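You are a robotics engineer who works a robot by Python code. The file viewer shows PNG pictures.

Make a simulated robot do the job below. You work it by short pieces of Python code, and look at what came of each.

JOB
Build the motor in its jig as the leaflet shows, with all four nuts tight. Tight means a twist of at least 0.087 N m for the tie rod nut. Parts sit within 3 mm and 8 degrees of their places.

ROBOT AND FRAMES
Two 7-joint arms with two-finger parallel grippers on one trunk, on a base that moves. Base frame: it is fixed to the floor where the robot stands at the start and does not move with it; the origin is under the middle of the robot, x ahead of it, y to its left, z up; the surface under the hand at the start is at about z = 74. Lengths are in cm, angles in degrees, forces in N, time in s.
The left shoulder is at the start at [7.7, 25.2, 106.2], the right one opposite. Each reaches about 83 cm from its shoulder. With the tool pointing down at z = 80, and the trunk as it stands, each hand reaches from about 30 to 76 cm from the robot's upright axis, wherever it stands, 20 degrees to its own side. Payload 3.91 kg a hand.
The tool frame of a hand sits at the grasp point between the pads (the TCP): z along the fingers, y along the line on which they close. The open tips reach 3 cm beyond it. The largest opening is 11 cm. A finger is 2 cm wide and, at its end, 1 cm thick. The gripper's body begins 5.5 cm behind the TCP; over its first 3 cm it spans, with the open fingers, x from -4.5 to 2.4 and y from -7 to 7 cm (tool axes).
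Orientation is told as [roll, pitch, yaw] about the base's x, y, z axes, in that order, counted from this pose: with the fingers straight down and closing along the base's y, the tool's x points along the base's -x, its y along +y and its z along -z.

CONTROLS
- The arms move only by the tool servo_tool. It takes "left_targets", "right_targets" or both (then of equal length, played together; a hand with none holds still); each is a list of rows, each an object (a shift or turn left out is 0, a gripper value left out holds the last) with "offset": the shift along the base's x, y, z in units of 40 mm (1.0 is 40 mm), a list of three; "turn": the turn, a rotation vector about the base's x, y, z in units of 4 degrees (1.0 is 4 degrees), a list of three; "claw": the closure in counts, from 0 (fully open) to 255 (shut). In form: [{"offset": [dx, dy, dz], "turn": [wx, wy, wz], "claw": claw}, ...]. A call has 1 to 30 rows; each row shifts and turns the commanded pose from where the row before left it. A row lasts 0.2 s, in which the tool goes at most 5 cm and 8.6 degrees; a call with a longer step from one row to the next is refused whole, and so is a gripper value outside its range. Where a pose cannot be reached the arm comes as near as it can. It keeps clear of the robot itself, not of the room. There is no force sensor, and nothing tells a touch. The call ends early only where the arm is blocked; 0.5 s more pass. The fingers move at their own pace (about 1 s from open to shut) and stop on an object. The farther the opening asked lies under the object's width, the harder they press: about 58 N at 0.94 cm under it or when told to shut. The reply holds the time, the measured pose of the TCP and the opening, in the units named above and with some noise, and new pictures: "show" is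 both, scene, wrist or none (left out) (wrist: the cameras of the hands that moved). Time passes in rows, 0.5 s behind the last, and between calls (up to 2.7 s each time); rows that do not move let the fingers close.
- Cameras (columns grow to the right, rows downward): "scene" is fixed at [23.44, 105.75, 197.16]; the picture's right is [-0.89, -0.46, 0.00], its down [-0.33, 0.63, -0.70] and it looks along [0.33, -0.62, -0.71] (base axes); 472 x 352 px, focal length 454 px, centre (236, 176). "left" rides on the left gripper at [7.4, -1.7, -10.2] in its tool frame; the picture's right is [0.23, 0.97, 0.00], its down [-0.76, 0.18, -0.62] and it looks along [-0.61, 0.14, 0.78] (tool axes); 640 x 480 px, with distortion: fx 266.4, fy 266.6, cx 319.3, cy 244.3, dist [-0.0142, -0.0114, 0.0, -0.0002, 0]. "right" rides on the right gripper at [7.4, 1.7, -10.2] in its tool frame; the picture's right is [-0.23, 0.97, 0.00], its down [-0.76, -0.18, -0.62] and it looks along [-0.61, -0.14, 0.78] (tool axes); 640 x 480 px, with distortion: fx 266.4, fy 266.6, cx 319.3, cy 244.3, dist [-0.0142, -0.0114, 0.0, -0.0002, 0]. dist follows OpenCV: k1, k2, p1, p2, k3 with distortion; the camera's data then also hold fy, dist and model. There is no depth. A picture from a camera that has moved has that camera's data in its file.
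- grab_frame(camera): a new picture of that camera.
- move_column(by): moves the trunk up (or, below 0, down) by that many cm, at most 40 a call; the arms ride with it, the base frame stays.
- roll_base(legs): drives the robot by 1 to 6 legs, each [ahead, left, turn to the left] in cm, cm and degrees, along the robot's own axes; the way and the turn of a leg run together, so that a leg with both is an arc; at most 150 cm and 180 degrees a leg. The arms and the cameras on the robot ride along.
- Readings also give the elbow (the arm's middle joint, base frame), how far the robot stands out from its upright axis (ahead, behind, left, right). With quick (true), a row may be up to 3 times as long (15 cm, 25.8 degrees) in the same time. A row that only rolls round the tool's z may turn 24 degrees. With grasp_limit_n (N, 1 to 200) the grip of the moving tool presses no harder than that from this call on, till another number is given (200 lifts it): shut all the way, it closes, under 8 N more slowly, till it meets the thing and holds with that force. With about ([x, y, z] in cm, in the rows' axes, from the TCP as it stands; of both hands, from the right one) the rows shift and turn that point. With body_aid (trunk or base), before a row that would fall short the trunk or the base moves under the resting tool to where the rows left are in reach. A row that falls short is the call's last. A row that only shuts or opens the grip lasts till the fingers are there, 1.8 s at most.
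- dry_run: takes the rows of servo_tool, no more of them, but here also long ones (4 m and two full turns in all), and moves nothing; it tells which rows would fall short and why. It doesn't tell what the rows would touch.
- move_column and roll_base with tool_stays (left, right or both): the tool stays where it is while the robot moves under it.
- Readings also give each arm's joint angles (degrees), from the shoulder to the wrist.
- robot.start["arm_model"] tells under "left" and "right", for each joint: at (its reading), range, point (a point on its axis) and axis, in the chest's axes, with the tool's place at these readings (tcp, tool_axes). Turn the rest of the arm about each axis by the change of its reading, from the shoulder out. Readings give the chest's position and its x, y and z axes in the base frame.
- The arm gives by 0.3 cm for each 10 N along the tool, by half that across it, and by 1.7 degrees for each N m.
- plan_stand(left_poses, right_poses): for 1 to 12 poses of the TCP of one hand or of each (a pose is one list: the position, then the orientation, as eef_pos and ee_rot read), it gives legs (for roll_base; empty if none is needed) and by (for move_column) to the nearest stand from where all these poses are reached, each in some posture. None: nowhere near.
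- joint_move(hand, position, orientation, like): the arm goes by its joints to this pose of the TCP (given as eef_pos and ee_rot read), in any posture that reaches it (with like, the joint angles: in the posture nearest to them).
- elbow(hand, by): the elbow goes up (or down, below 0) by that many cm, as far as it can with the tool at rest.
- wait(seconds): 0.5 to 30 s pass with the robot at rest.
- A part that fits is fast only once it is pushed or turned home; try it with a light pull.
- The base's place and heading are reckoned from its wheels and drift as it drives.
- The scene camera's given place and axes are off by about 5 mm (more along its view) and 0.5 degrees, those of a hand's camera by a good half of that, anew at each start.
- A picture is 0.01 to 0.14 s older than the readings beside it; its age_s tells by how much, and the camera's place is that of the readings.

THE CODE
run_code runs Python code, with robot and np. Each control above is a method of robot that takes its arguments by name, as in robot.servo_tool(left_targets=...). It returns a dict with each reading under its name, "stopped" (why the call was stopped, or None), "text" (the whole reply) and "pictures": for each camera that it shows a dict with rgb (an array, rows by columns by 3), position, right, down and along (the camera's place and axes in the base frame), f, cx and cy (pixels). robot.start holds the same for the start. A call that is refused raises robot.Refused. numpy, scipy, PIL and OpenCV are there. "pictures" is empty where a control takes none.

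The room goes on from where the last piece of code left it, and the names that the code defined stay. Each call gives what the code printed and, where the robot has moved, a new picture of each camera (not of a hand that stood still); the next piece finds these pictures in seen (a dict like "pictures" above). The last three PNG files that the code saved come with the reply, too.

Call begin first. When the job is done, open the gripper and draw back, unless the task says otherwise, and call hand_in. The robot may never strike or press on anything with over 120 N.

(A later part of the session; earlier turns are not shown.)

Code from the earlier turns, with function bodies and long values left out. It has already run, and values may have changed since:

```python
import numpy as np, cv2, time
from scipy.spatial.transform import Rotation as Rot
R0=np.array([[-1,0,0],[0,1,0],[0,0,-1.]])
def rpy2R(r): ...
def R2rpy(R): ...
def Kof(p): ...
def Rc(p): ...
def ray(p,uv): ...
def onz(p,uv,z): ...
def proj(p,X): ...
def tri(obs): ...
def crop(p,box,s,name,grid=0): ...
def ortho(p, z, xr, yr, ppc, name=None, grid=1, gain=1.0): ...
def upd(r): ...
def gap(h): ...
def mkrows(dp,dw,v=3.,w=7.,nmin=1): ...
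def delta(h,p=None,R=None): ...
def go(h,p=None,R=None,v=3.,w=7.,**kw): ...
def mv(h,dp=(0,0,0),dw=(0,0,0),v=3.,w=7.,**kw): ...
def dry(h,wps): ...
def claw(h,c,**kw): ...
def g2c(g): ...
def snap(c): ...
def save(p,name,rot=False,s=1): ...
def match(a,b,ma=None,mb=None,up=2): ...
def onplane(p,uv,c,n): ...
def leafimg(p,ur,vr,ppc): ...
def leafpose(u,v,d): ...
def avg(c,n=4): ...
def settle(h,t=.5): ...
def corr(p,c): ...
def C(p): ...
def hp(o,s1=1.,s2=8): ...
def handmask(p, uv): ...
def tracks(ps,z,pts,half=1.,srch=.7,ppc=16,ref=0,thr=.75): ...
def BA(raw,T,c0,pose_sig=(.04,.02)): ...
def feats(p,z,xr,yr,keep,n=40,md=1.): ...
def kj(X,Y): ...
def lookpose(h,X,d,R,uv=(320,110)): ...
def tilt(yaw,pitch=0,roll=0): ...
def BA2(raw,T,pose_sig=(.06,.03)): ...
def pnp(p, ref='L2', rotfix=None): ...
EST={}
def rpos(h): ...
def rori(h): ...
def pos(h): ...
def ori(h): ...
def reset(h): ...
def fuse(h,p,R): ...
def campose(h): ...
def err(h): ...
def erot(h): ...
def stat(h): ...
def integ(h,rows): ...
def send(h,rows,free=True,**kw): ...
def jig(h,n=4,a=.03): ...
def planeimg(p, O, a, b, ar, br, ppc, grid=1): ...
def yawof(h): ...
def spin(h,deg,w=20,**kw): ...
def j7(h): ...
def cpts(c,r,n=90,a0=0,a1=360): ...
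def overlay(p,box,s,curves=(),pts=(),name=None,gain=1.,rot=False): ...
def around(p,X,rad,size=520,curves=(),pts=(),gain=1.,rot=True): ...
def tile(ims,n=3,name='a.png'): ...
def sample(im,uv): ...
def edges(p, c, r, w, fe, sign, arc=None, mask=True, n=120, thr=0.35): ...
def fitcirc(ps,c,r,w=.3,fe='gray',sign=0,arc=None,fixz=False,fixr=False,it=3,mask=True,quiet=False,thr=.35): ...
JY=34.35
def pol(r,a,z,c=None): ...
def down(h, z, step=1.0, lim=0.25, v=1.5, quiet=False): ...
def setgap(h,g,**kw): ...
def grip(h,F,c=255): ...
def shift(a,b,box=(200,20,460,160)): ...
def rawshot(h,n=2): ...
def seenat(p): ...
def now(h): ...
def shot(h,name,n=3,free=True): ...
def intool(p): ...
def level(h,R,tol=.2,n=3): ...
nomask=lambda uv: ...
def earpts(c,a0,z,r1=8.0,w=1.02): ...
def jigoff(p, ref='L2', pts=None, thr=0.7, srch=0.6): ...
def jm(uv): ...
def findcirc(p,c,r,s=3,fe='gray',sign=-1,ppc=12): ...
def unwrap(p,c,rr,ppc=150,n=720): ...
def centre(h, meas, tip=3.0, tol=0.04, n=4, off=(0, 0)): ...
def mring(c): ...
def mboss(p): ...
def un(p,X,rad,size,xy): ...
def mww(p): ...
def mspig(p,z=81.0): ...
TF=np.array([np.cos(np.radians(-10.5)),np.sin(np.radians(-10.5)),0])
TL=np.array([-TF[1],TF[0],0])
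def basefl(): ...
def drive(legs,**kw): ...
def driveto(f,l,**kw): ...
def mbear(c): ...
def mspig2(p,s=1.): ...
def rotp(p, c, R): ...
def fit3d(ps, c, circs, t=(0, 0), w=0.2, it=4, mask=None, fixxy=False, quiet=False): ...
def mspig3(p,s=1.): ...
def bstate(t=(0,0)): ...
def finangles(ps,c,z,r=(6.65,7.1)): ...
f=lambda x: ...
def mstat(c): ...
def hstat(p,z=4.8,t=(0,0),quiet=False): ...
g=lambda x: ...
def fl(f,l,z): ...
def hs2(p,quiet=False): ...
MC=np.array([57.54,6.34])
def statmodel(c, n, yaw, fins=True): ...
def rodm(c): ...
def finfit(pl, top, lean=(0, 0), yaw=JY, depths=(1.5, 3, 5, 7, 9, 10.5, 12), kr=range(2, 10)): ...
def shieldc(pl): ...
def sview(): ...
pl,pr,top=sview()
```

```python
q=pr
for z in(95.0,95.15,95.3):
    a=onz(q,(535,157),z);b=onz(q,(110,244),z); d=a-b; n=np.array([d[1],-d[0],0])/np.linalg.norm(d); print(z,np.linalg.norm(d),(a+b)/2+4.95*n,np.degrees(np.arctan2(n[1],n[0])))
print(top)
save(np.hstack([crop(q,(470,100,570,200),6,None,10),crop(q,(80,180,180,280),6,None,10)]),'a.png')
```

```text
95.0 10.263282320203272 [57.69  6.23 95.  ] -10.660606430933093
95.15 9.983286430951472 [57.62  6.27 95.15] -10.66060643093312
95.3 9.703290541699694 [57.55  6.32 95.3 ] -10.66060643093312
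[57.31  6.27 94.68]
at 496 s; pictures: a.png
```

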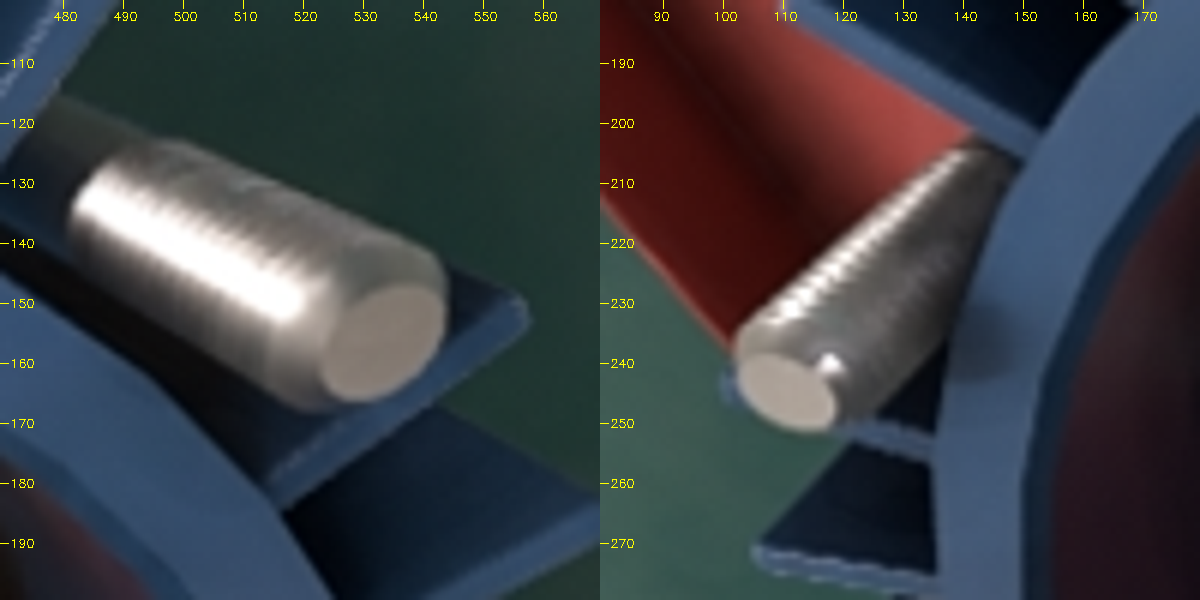

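```python
send('right',mkrows(TF*.17,TL*.25,w=.5),free=False)
pl,pr,top=sview(); print(finfit(pl,top)[1:],shieldc(pl))
EST['right'][0]=pr['tcp'].copy()
ok=down('right',88.2,step=.3,lim=.3,v=.3)
pl,pr,top=sview(); print(finfit(pl,top)[1:])
save(overlay(pl,(260,20,460,200),6,[],gain=2.2,rot=True),'a.png')
```

```text
tcp [57.49  6.2  90.  ] [ -0.08   1.84 -10.6 ] top [57.44  6.25 94.68] yaw -3.1710941368611927
(np.float64(0.13887170953131786), np.float64(0.14480844409695134), np.float64(0.1763174354964823)) [57.85  7.4  81.65  1.95]
z 89.70 [0.07 0.05 0.06] [-0.2 -0.   0. ]
z 89.40 [-0.14 -0.    0.09] [-0.5  0.  -0.1]
z 89.10 [-0.12 -0.04  0.02] [-0.1  0.3  0. ]
z 88.80 [-0.02 -0.06  0.21] [-0.2  0.3 -0.1]
z 88.50 [-0.03  0.    0.48] [-0.2  0.3  0.1]
CONTACT [57.49  6.2  88.5 ] [-0.03  0.    0.48]
tcp [57.41  6.2  88.95] [ -0.07   2.15 -10.6 ] top [57.35  6.25 93.6 ] yaw -2.2395645827774064
(np.float64(0.5877409125970606), np.float64(0.07680218921032111), np.float64(0.21015637216575514))
at 507 s; pictures: scene, right, a.png
```

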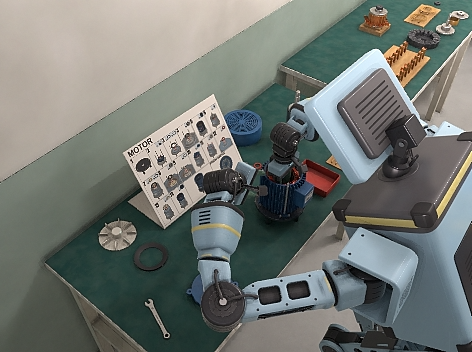

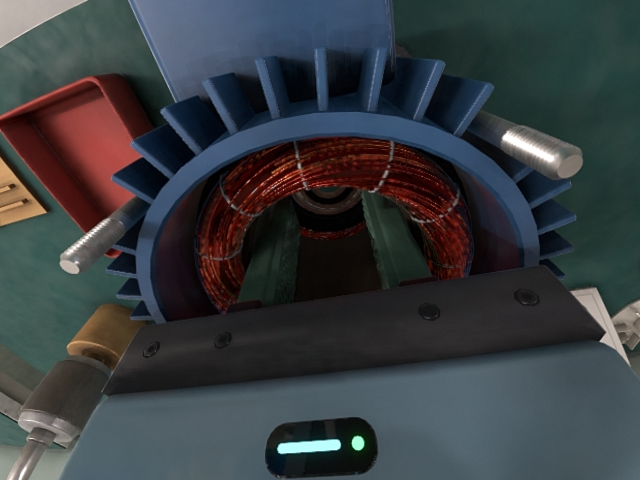

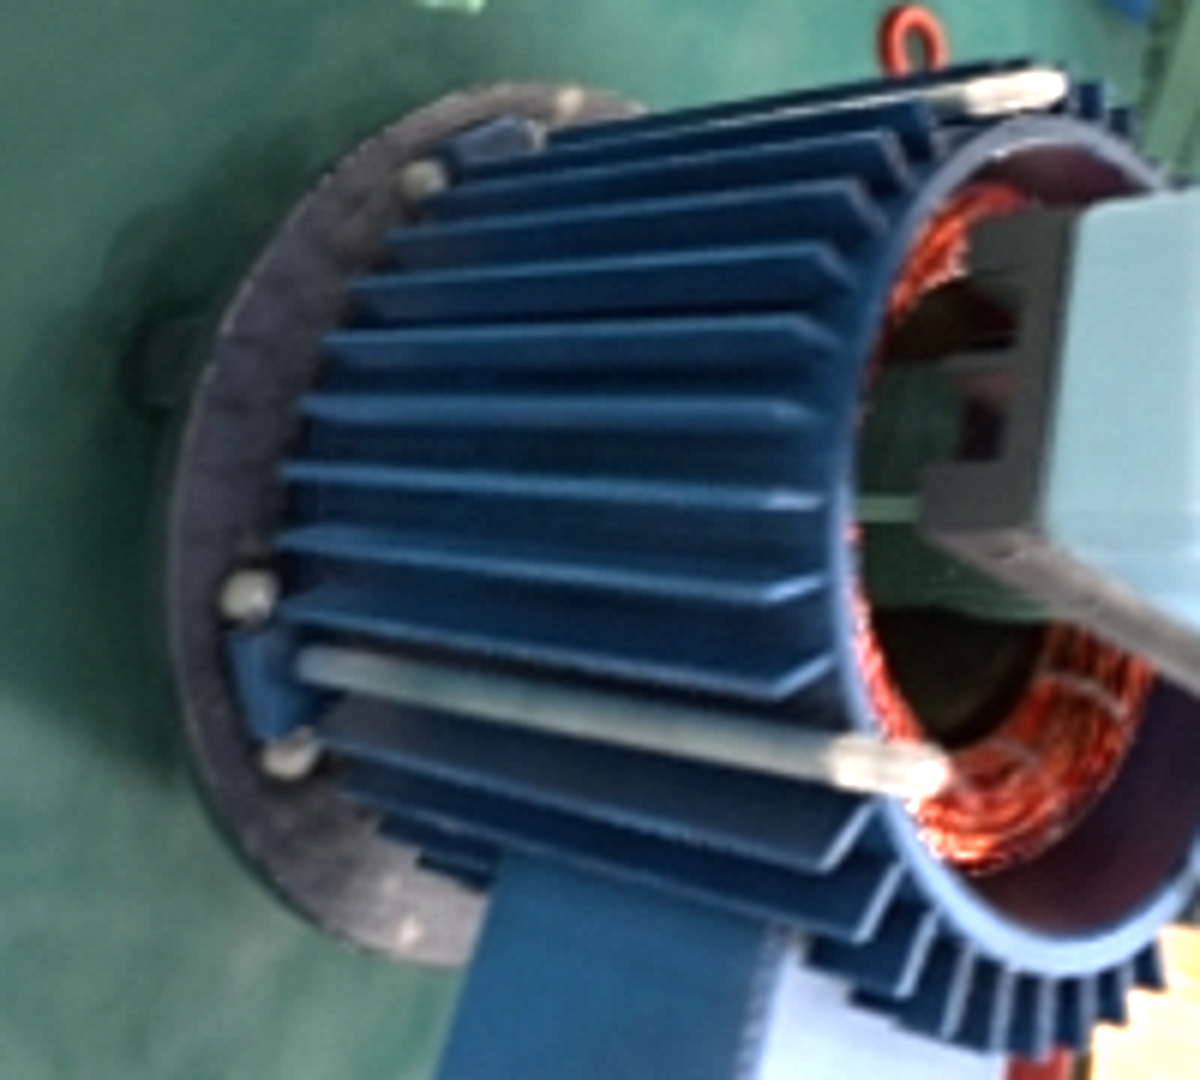

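```python
send('right',mkrows((0,0,-.3),(0,0,0)),free=False); print(rpos('right'))
setgap('right',1.5); settle('right',1); print(rpos('right'),gap('right')); reset('right')
p0=shot('right','sp0',free=False)
mv('right',(0,0,11),v=2); reset('right'); go('right',(*MC,102),tilt(-10.65)); settle('right'); stat('right')
p=shot('right','sp1'); pl=shot('left','sl2')
SCc=[(5.92,0,'gray',1),(6.41,0,'gray',-1)]
x=fit3d([p],(*MC,93.6),SCc); 
print(finfit(pl,x[:3]))
tile([overlay(p,(180,0,480,260),3,rodm(x),gain=1.3,rot=True),overlay(pl,(260,20,460,200),4.3,[],gain=2.2,rot=True)])
```

```text
[57.47  6.17 88.96]
[57.56  6.29 90.08] 1.55
right est [ 57.5    6.35 101.96] [  0.1   0.1 -10.6] err [-0.01 -0.01 -0.05] [0.1 0.1 0.1] gap 1.55 j [ 139.   18.  -87.   95.  -73.   97. -101.] t 515.3
fit3d [57.5   6.19 93.47  0.16  0.71] n 165 mad 0.019
(array([0.09, 0.09, 0.09, 0.09, 0.09, 0.09, 0.11]), np.float64(0.06450814894358005), np.float64(0.08513682564503568), np.float64(0.09977326035965653))
at 515 s; pictures: scene, right, a.png
```

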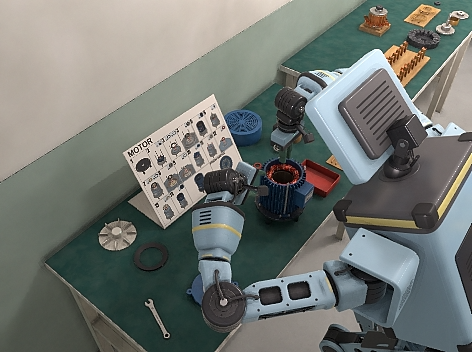

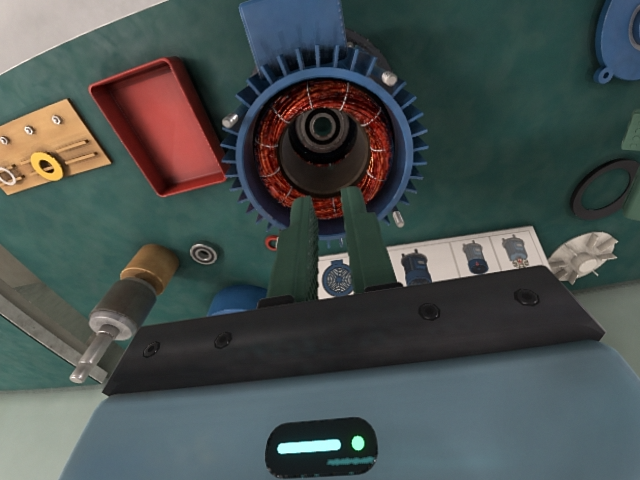

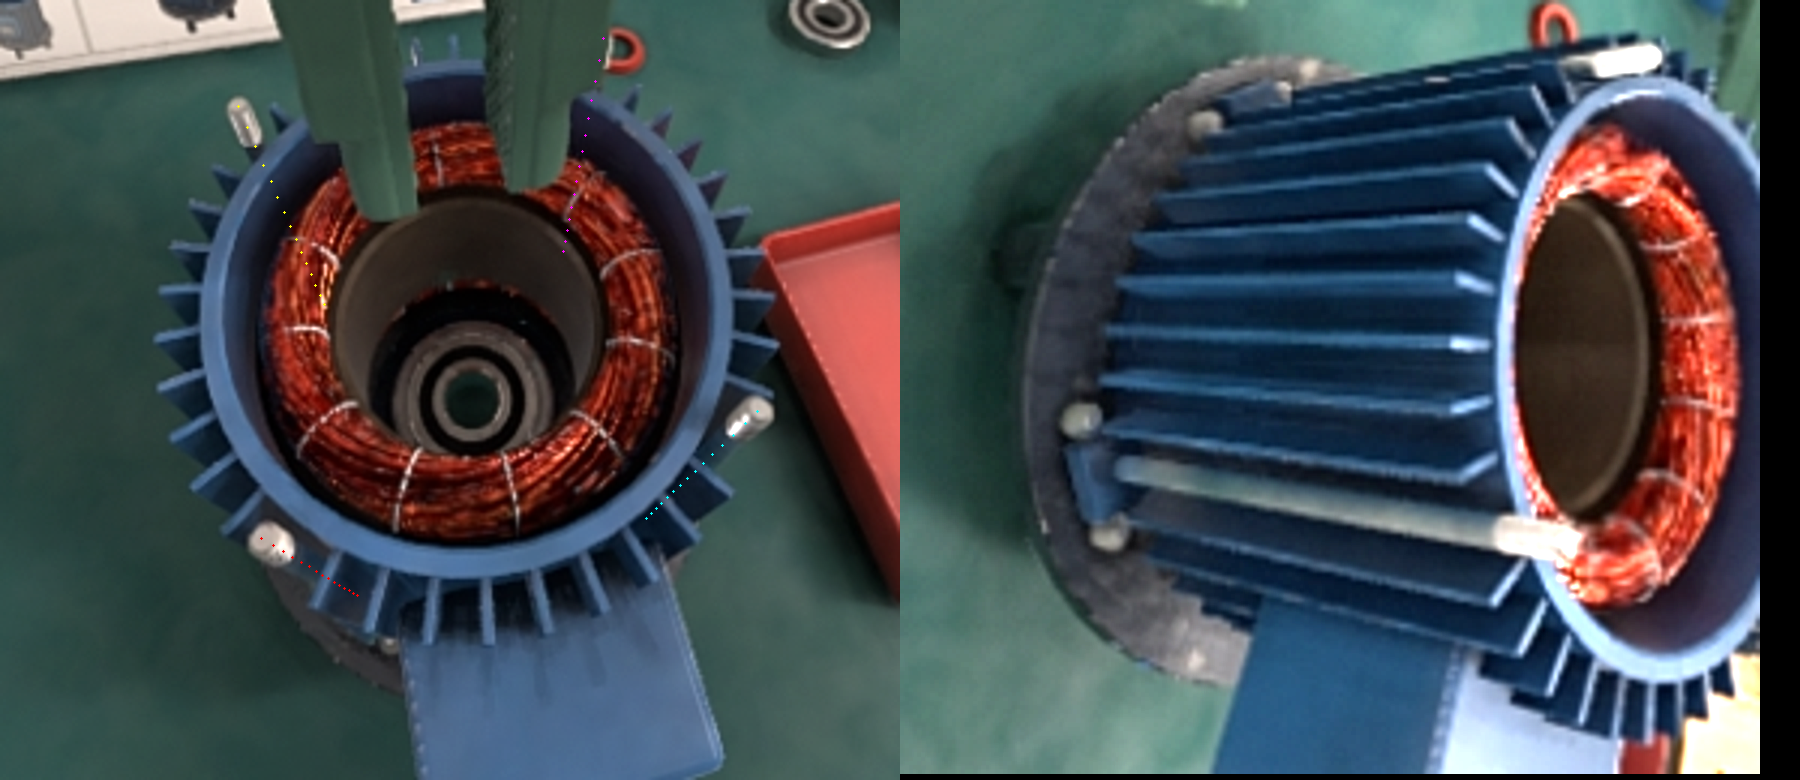

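```python
MC=np.array([57.53,6.25])
setgap('right',11)
go('right',(55,-15,106)); 
RC=np.array([68.6,-32.15,88])
P,R=lookpose('right',RC,33,tilt(-25,-42),uv=(320,125)); print(P,R2rpy(R))
r=dry('right',[(P,R)])
if 'every row' in r['text']:
    go('right',P,R); settle('right'); stat('right'); p=shot('right','ro0',5)
    d=p['position']-RC; d[2]=0; d/=np.linalg.norm(d)
    save(planeimg(p,(*RC[:2],0),np.cross([0,0,1],d),(0,0,-1),(-7,7),(-100,-72),40),'a.png')
```

```text
[ 54.9  -25.79 103.58] [ -0. -42. -25.]
every row is in reach
right est [ 54.87 -25.63 103.52] [ -0.1 -41.7 -25.2] err [ 0.07  0.02 -0.09] [-0.   0.2 -0.1] gap 11.02 j [ 144.   72.  -90.  128. -112.   88. -110.] t 520.9
at 521 s; pictures: scene, right, a.png
```

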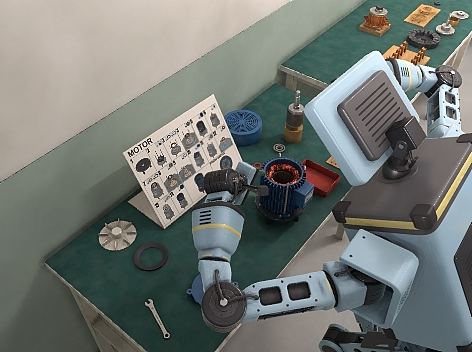

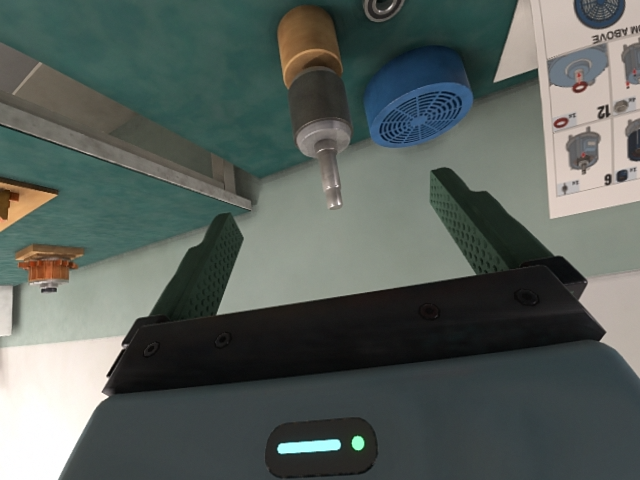

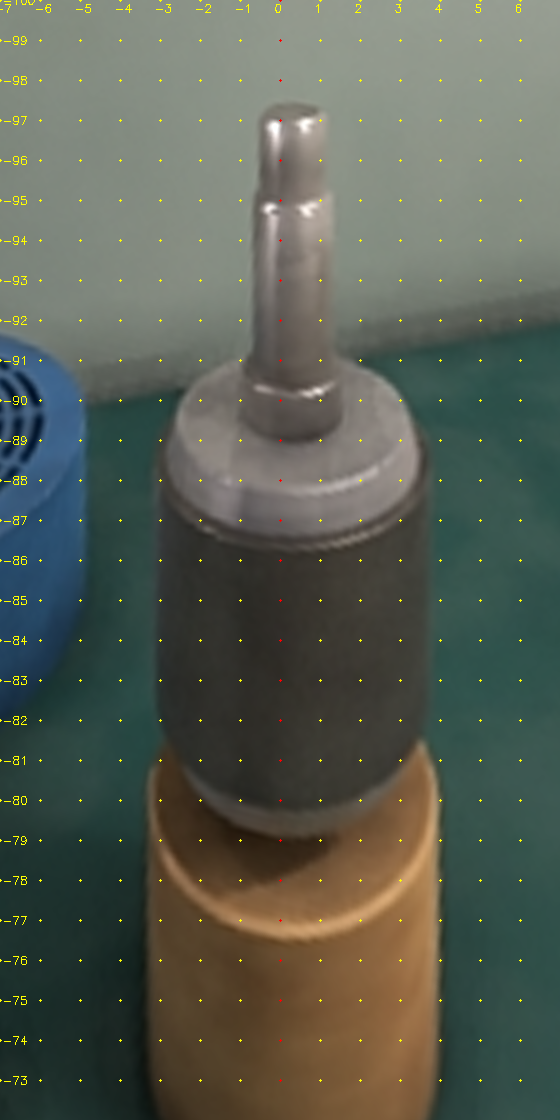

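```python
go('right',(62,-31,106),tilt(-40)); go('right',(68.5,-32.4,103),tilt(-40)); settle('right'); stat('right'); p=shot('right','ro1')
k=findcirc(p,(68.5,-32.4,89.7),3.0,1.5,'gray',-1); print(k)
x=fitcirc([p,C('ro0')],k,3.0,.3,'gray',-1,mask=nomask,arc=(90,180))
save(around(p,(*k[:2],92),7,700,[cpts(x[:3],x[3],40),cpts((*x[:2],97.15),.85,16)],gain=1.3),'a.png')
dry('right',[((*x[:2],94.3),None),((*x[:2],104),None),((58,-20,116),tilt(-20)),((*MC,116),tilt(-10.65)),((*MC,95.5),None)])
```

```text
right est [ 68.54 -32.4  102.99] [ -0.1  -0.1 -40.1] err [ 0.04 -0.   -0.01] [-0.2 -0.1  0. ] gap 11.02 j [ 138.   36.  -90.   45.  -87.  105. -140.] t 524.3
[ 68.56 -32.51  89.7 ]
circle [ 68.58 -32.46  89.58   2.92] n [45, 31] mad 0.024
every row is in reach
at 524 s; pictures: scene, right, a.png
```

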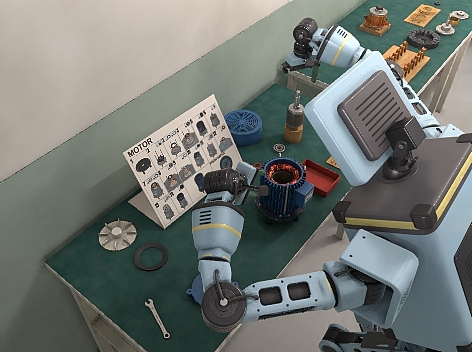

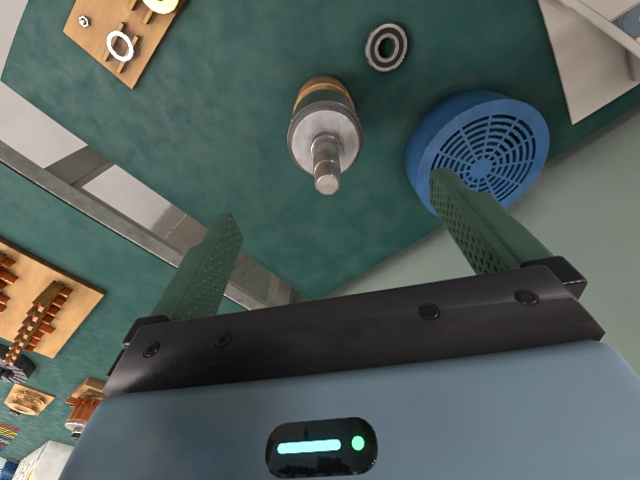

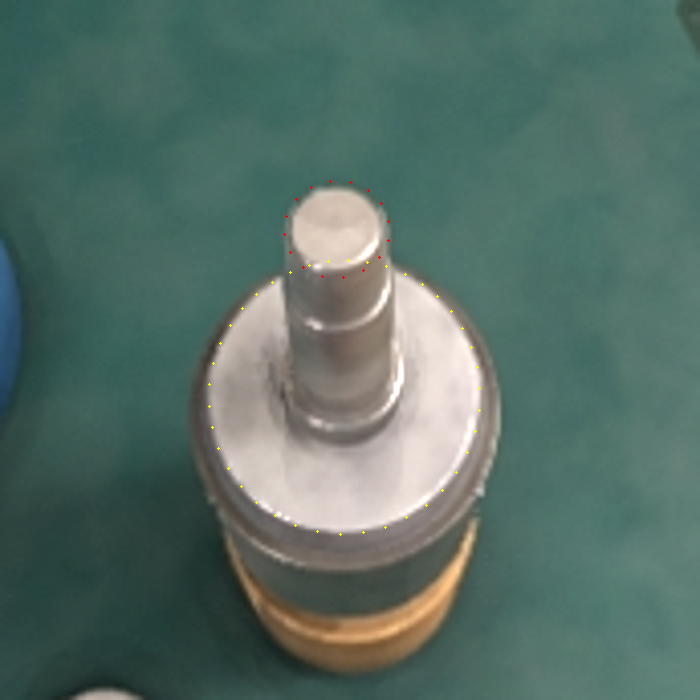

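```python
RC=x[:2].copy()
setgap('right',4.5); go('right',(*RC,94.4),tilt(-40),v=2); level('right',tilt(-40))
def mrot(c,z=89.65):
    def f(p): return fitcirc([p],(c[0],c[1],z),2.92,.25,'gray',-1,fixz=True,mask=nomask,quiet=True)
    return f
p,x=centre('right',mrot(RC),tol=.04)
im1=overlay(p,(240,100,420,300),4,[cpts(x[:3],x[3],40)],gain=1.3,rot=True)
claw('right',255,grasp_limit_n=200); settle('right'); print(gap('right')); p0=shot('right','rog0',free=False)
upd(robot.servo_tool(right_targets=[dict(offset=[0,0,.1])]*8)); settle('right'); reset('right'); stat('right')
p1=shot('right','rog1',free=False); print(shift(p0,p1,(290,150,360,260)))
tile([im1,overlay(p1,(240,100,420,300),4,[],gain=1.3,rot=True)])
```

```text
tcp [ 68.62 -32.37  94.44] [ -0.    0.1 -40.1] target [ 68.55 -32.44  89.65   2.9 ] d [-0.06 -0.07]
  tcp [ 68.53 -32.52  94.41] [ -0.    0.1 -40.2] target [ 68.5  -32.43  89.65   2.9 ] d [-0.02  0.09]
  tcp [ 68.54 -32.35  94.37] [ -0.    0.2 -40.1] target [ 68.53 -32.36  89.65   2.9 ] d [ 0.   -0.01]
1.94
right est [ 68.52 -32.45  97.53] [  0.    0.3 -40.1] err [0. 0. 0.] [0. 0. 0.] gap 1.94 j [ 133.   39.  -91.   52.  -87.  100. -137.] t 533.1
[ 0.14 -0.06]
at 533 s; pictures: scene, right, a.png
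```

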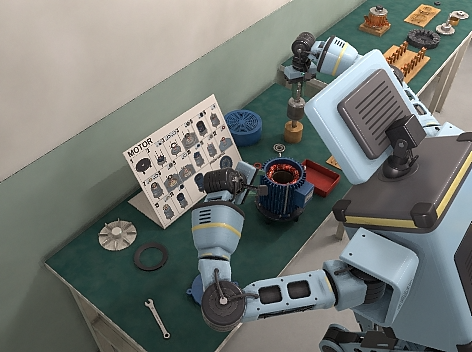

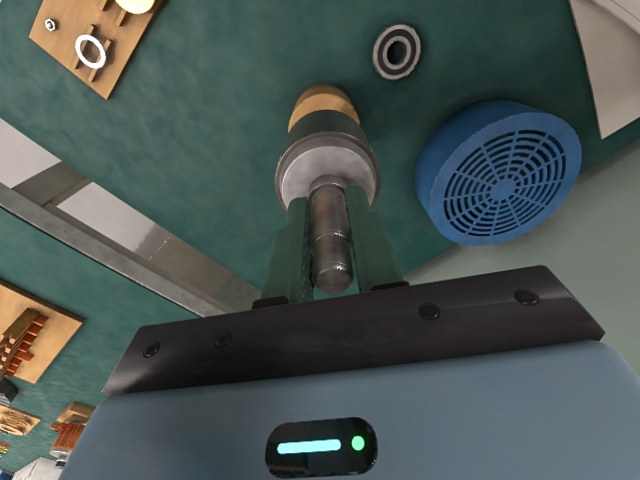

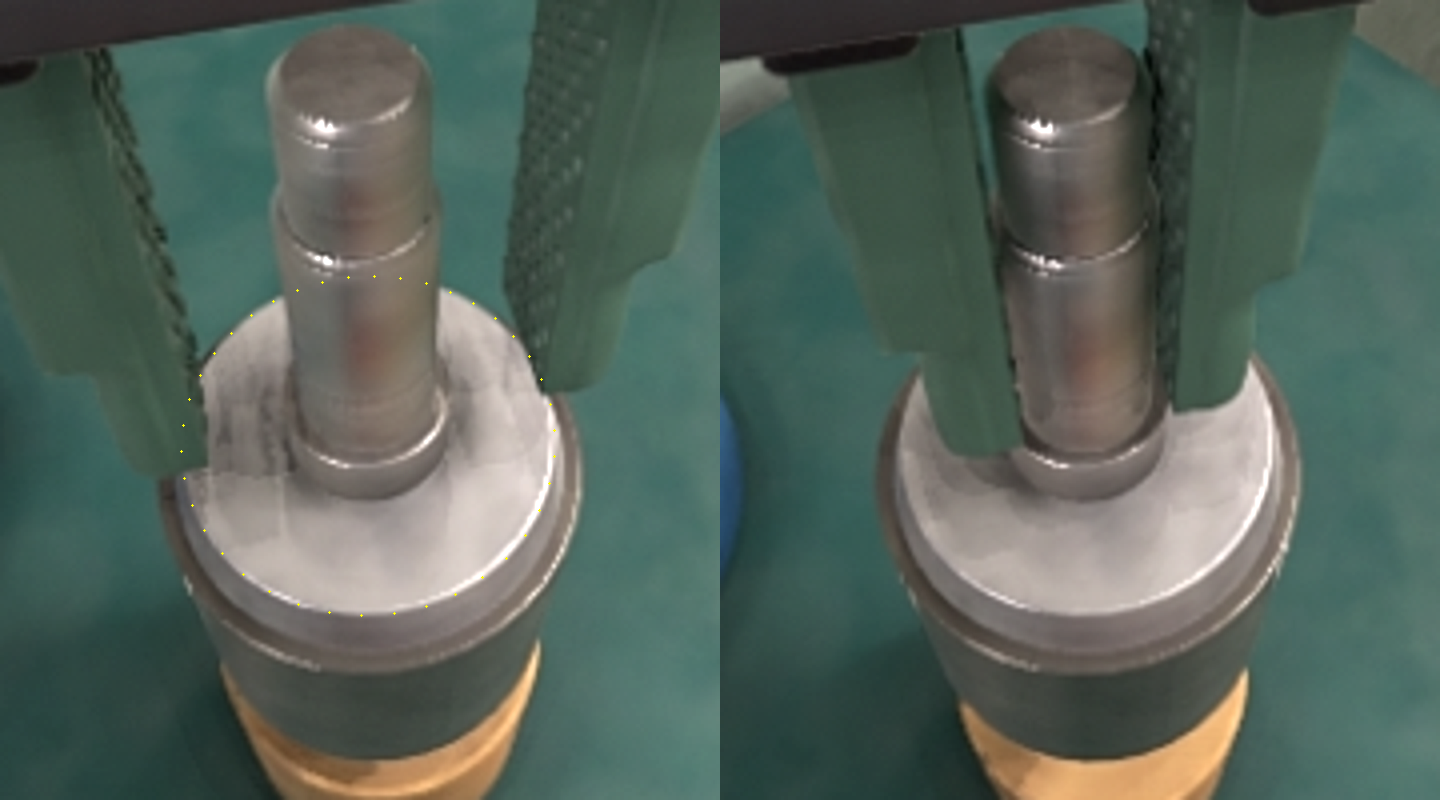

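```python
mv('right',(0,0,6),v=1); go('right',(59,-19,117),tilt(-15),v=2); settle('right'); reset('right'); stat('right')
pr=shot('right','rog2',free=False); print(shift(p0,pr,(290,150,360,260)))
reset('left'); pl=shot('left','sl3')
d=pl['position']-pr['tcp']; d[2]=0; d/=np.linalg.norm(d)
save(planeimg(pl,(*pr['tcp'][:2],0),np.cross([0,0,1],d),(0,0,-1),(-7,7),(-121,-92),36),'a.png')
```

```text
right est [ 58.97 -18.99 117.23] [ -0.1  -0.1 -14.9] err [0. 0. 0.] [0. 0. 0.] gap 1.94 j [ 156.   39.  -91.   75.  -69.  116. -134.] t 538.0
[-0.19 -0.6 ]
at 538 s; pictures: scene, right, a.png
```

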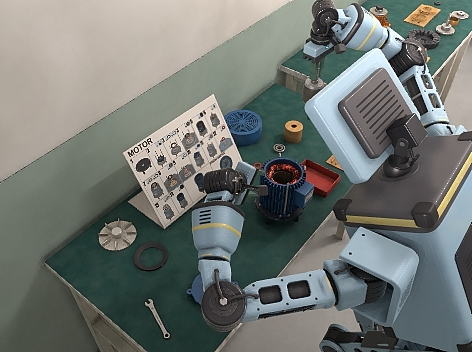

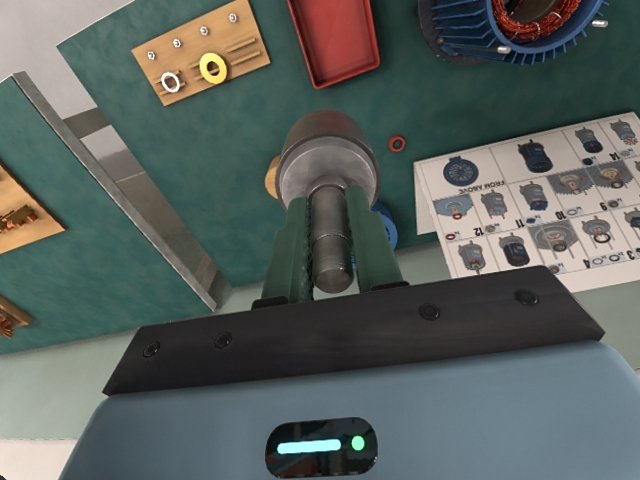

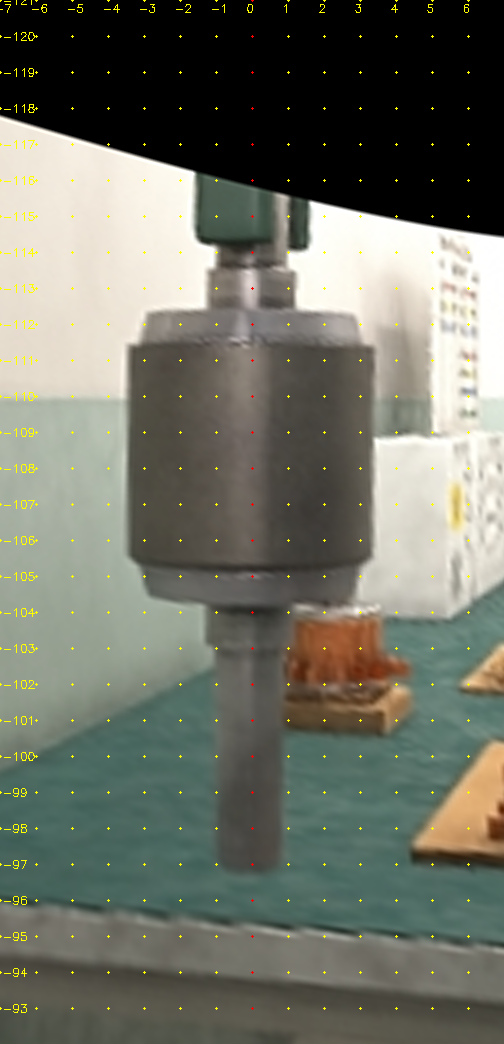

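```python
go('right',(*MC,116.8),tilt(-10.65),v=2); settle('right'); reset('right'); stat('right')
go('right',(*MC,112),tilt(-10.65),v=1.5); settle('right'); stat('right')
def rview(zr=(-110,-88)):
    pr=shot('right','rog2',free=False); reset('left'); pl=shot('left','sl3')
    st=fitcirc([pl],(*MC,93.47),6.41,.25,'gray',-1,fixz=True,fixr=True,mask=nomask,quiet=True)
    sr=fitcirc([pr],findcirc(pr,(*MC,93.47),5.92,1,'gray',1),5.92,.25,'gray',1,fixz=True,fixr=True,mask=nomask,quiet=True)
    h=fitcirc([intool(pr)],(0,0,-4.8),2.9,.25,'gray',-1,fixz=True,mask=nomask,quiet=True)
    print('tcp',pr['tcp'],R2rpy(pr['R']),'stator L',st[:2],'stator R',sr[:2],'inhand',h)
    return pl,pr,st,sr
pl,pr,st,sr=rview()
d=pl['position']-np.r_[st[:2],0]; d[2]=0; d/=np.linalg.norm(d); print(np.cross([0,0,1],d))
tile([planeimg(pl,(*st[:2],0),np.cross([0,0,1],d),(0,0,-1),(-8,8),(-110,-89),42),overlay(pr,(200,0,460,260),3.4,[cpts(sr[:3],5.92,60)],gain=1.3,rot=True)])
```

```text
right est [ 57.62   6.28 116.61] [  0.1   0.  -10.6] err [0. 0. 0.] [0. 0. 0.] gap 1.94 j [ 157.   13.  -88.   76.  -59.  107. -110.] t 542.2
right est [ 57.41   6.3  111.98] [  0.1   0.  -10.6] err [-0.09  0.03 -0.  ] [ 0. -0.  0.] gap 1.94 j [ 153.   16.  -90.   84.  -61.  101. -107.] t 544.1
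tcp [ 57.39   6.37 111.93] [  0.05  -0.03 -10.55] stator L [57.51  6.1 ] stator R [57.55  6.29] inhand [ 0.07  0.01 -4.8   2.94]
[-0.99 -0.13  0.  ]
at 544 s; pictures: scene, right, a.png
```

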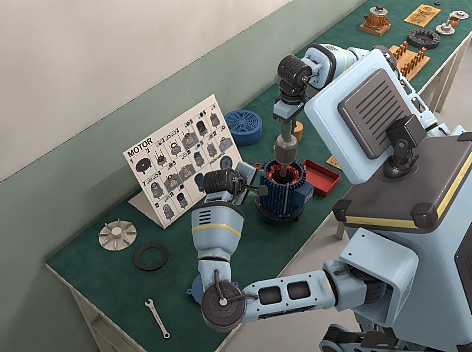

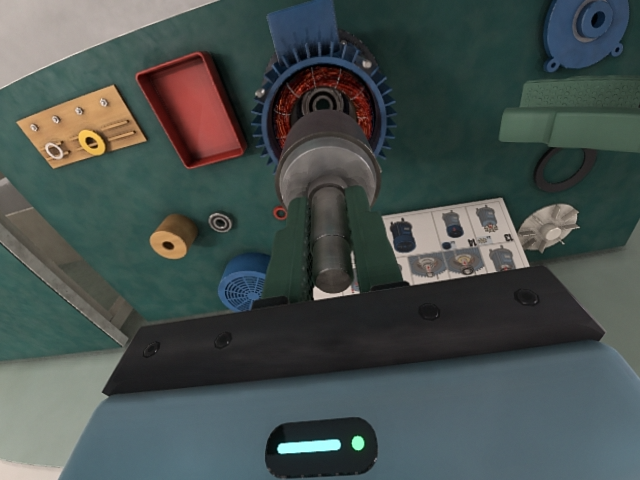

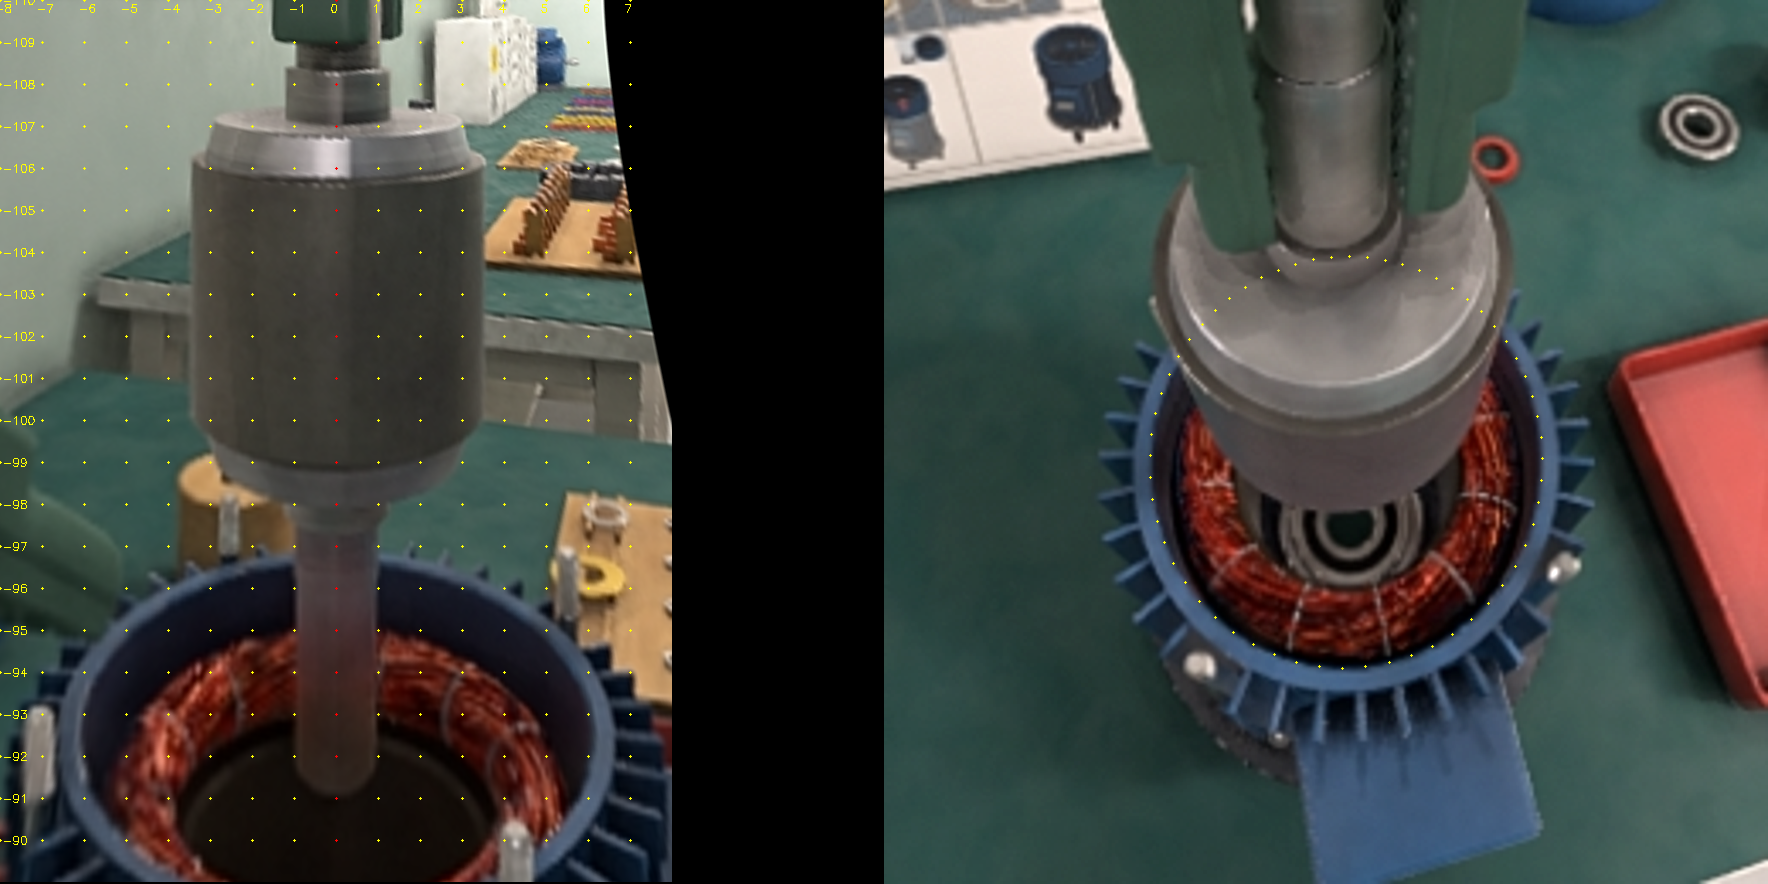

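```python
EST['right'][0]=pr['tcp'].copy()
send('right',mkrows((.03,-.07,0),(0,0,0)),free=False)
down('right',102.6,step=4.7,lim=.3,v=1)
pl,pr,st,sr=rview()
def core_off(pl,st,z0,z1):
    d=pl['position']-np.r_[st[:2],0]; d[2]=0; d/=np.linalg.norm(d); u=np.cross([0,0,1],d)
    im=planeimg(pl,(*st[:2],0),u,(0,0,-1),(-4.2,4.2),(-z1,-z0),50,grid=0).astype('f4'); g=np.abs(np.gradient(im.mean(0),axis=0)).sum(-1)
    xs=-4.2+(np.arange(len(g))+.5)/50; a=xs[np.argmax(g*(np.abs(xs+3.46)<.35))]; b=xs[np.argmax(g*(np.abs(xs-3.46)<.35))]; return a,b,(a+b)/2
print(core_off(pl,st,pr['tcp'][2]-8,pr['tcp'][2]-6.3))
d=pl['position']-np.r_[st[:2],0]; d[2]=0; d/=np.linalg.norm(d)
tile([planeimg(pl,(*st[:2],0),np.cross([0,0,1],d),(0,0,-1),(-8,8),(-103,-88),42),overlay(pr,(190,20,470,280),2.5,[cpts(sr[:3],5.92,60)],gain=1.3,rot=True)])
```

```text
z 107.23 [ 0.08 -0.09  0.03] [ 0.1 -0.   0. ]
z 102.60 [ 0.2  -0.27  0.08] [ 0.  -0.  -0.1]
tcp [ 57.64   6.03 102.68] [  0.07   0.   -10.68] stator L [57.52  6.09] stator R [57.58  6.1 ] inhand [ 0.08  0.   -4.8   2.94]
(np.float64(-3.5900000000000003), np.float64(3.41), np.float64(-0.09000000000000008))
at 548 s; pictures: scene, right, a.png
```

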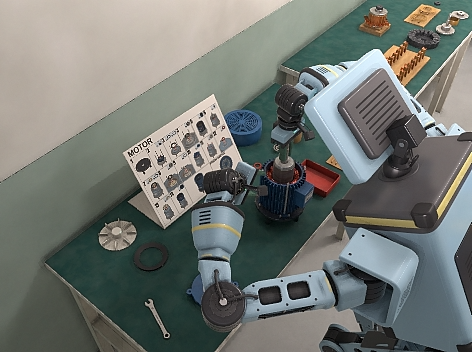

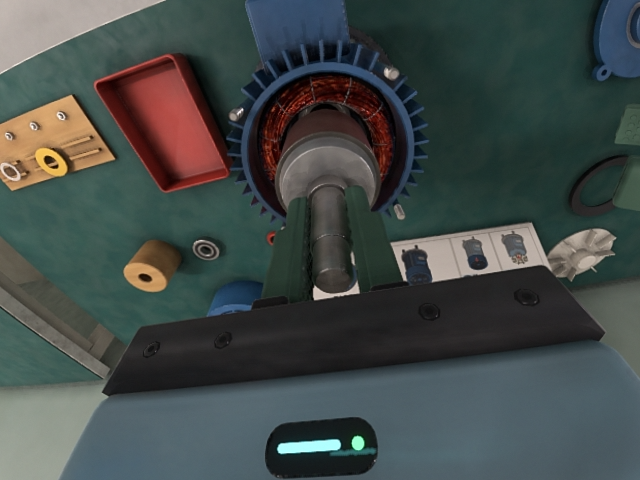

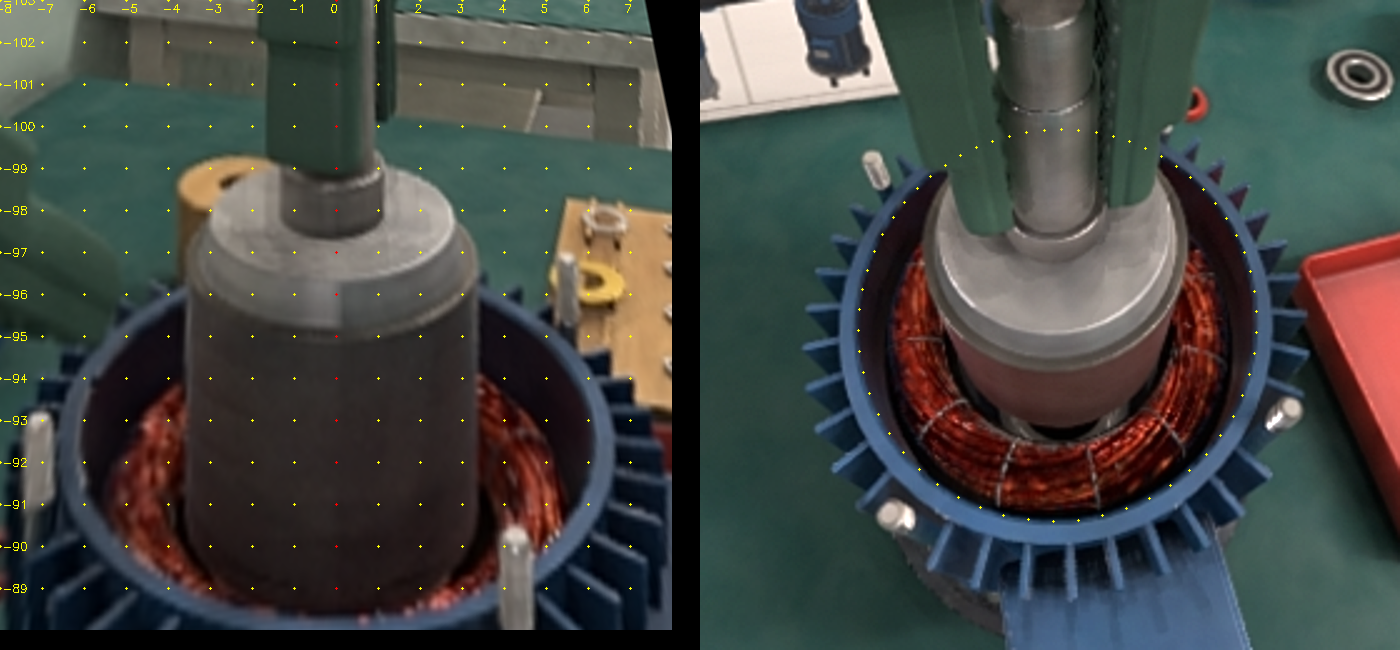

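```python
for i in range(3):
    o=core_off(pl,st,pr['tcp'][2]-8,pr['tcp'][2]-6.3)[2]; dy=(np.r_[sr[:2],0]-pr['tcp'])@TL
    print(o,dy)
    if abs(o)<.04 and abs(dy)<.04: break
    send('right',mkrows((o*TF+dy*TL)*.8,(0,0,0)),free=False); pl,pr,st,sr=rview()
EST['right'][0]=pr['tcp'].copy()
ok=down('right',100.8,step=.3,lim=.3,v=.3)
if ok: ok=down('right',95.2,step=.8,lim=.3,v=.4)
pl,pr,st,sr=rview()
save(overlay(pr,(170,20,490,290),3.2,[],gain=1.3,rot=True),'a.png')
```

```text
-0.09000000000000008 0.06494308387170787
tcp [ 57.57   6.14 102.63] [  0.03   0.01 -10.53] stator L [57.51  6.09] stator R [57.58  6.13] inhand [ 0.08  0.   -4.8   2.94]
-0.020000000000000018 -0.009761406251116557
z 102.33 [-0.04  0.11  0.2 ] [ 0.  -0.  -0.1]
z 102.03 [-0.01  0.19  0.2 ] [ 0.  -0.  -0.1]
z 101.73 [-0.04  0.    0.21] [ 0. -0.  0.]
z 101.43 [-0.12  0.06  0.15] [ 0.  -0.  -0.1]
z 101.13 [-0.08  0.02  0.13] [ 0.1 -0.  -0.1]
z 100.83 [-0.16 -0.01  0.18] [ 0.  -0.  -0.1]
z 100.80 [-0.03  0.14  0.12] [ 0.  -0.  -0.1]
z 100.00 [0.06 0.01 0.15] [0.2 0.1 0. ]
z 99.20 [-0.14  0.04  0.05] [ 0.1 -0.  -0.1]
z 98.40 [-0.11 -0.03  0.11] [ 0.1 -0.  -0.1]
z 97.60 [-0.1   0.16  0.15] [ 0. -0.  0.]
z 96.80 [-0.09  0.12  0.12] [-0.1  0.   0. ]
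z 96.00 [-0.16  0.1   0.16] [-0.1  0.  -0.1]
z 95.20 [-0.15  0.08  0.52] [-0.1  0.  -0.1]
CONTACT [57.57  6.14 95.2 ] [-0.15  0.08  0.52]
tcp [57.41  6.22 95.72] [ -0.07   0.03 -10.64] stator L [57.47  6.12] stator R [57.51  6.17] inhand [ 0.07  0.01 -4.8   2.92]
at 558 s; pictures: scene, right, a.png
```

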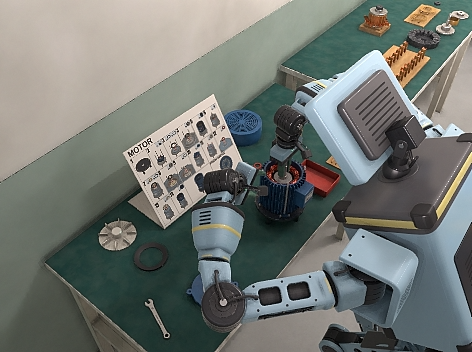

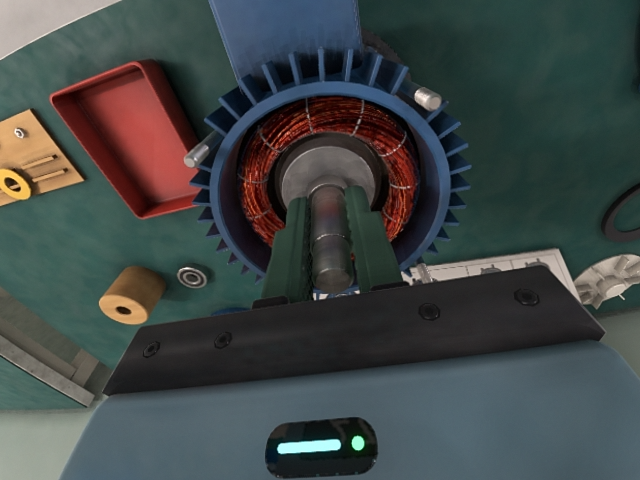

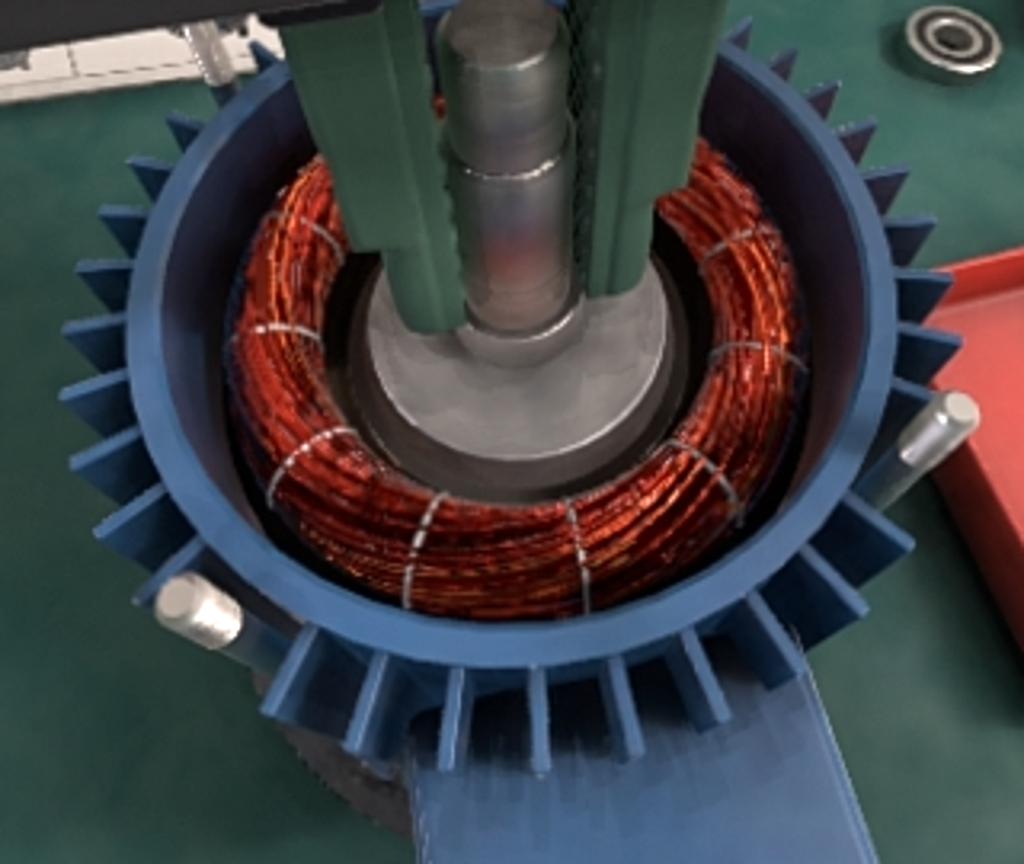

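```python
setgap('right',5); settle('right',1); print(rpos('right')); reset('right')
mv('right',(0,0,7),v=2); reset('right'); go('right',(*MC,104),tilt(-10.65)); settle('right'); stat('right')
pr=shot('right','rop0'); reset('left'); pl=shot('left','sl4')
st=fitcirc([pl,pr],(*MC,93.47),5.92,.25,'gray',1,mask=nomask)
e=fitcirc([pr],(*MC,90.95),2.92,.25,'gray',-1,fixr=True,mask=nomask)
d=pl['position']-np.r_[st[:2],0]; d[2]=0; d/=np.linalg.norm(d)
tile([planeimg(pl,(*st[:2],0),np.cross([0,0,1],d),(0,0,-1),(-7,7),(-101,-88),55),overlay(pr,(220,20,440,240),3.25,[cpts((*st[:2],98.4),.72,16),cpts((*st[:2],96.45),1,20)],gain=1.3,rot=True)])
```

```text
[57.36  6.25 95.23]
right est [ 57.57   6.28 104.03] [  0.1  -0.1 -10.7] err [ 0.04  0.03 -0.  ] [ 0.  -0.1 -0. ] gap 4.99 j [ 148.   18.  -94.   93.  -65.   93. -104.] t 563.0
circle [57.49  6.18 93.52  5.87] n [98, 105] mad 0.032
circle [57.55  6.14 90.79  2.92] n [107] mad 0.016
at 563 s; pictures: scene, right, a.png
```

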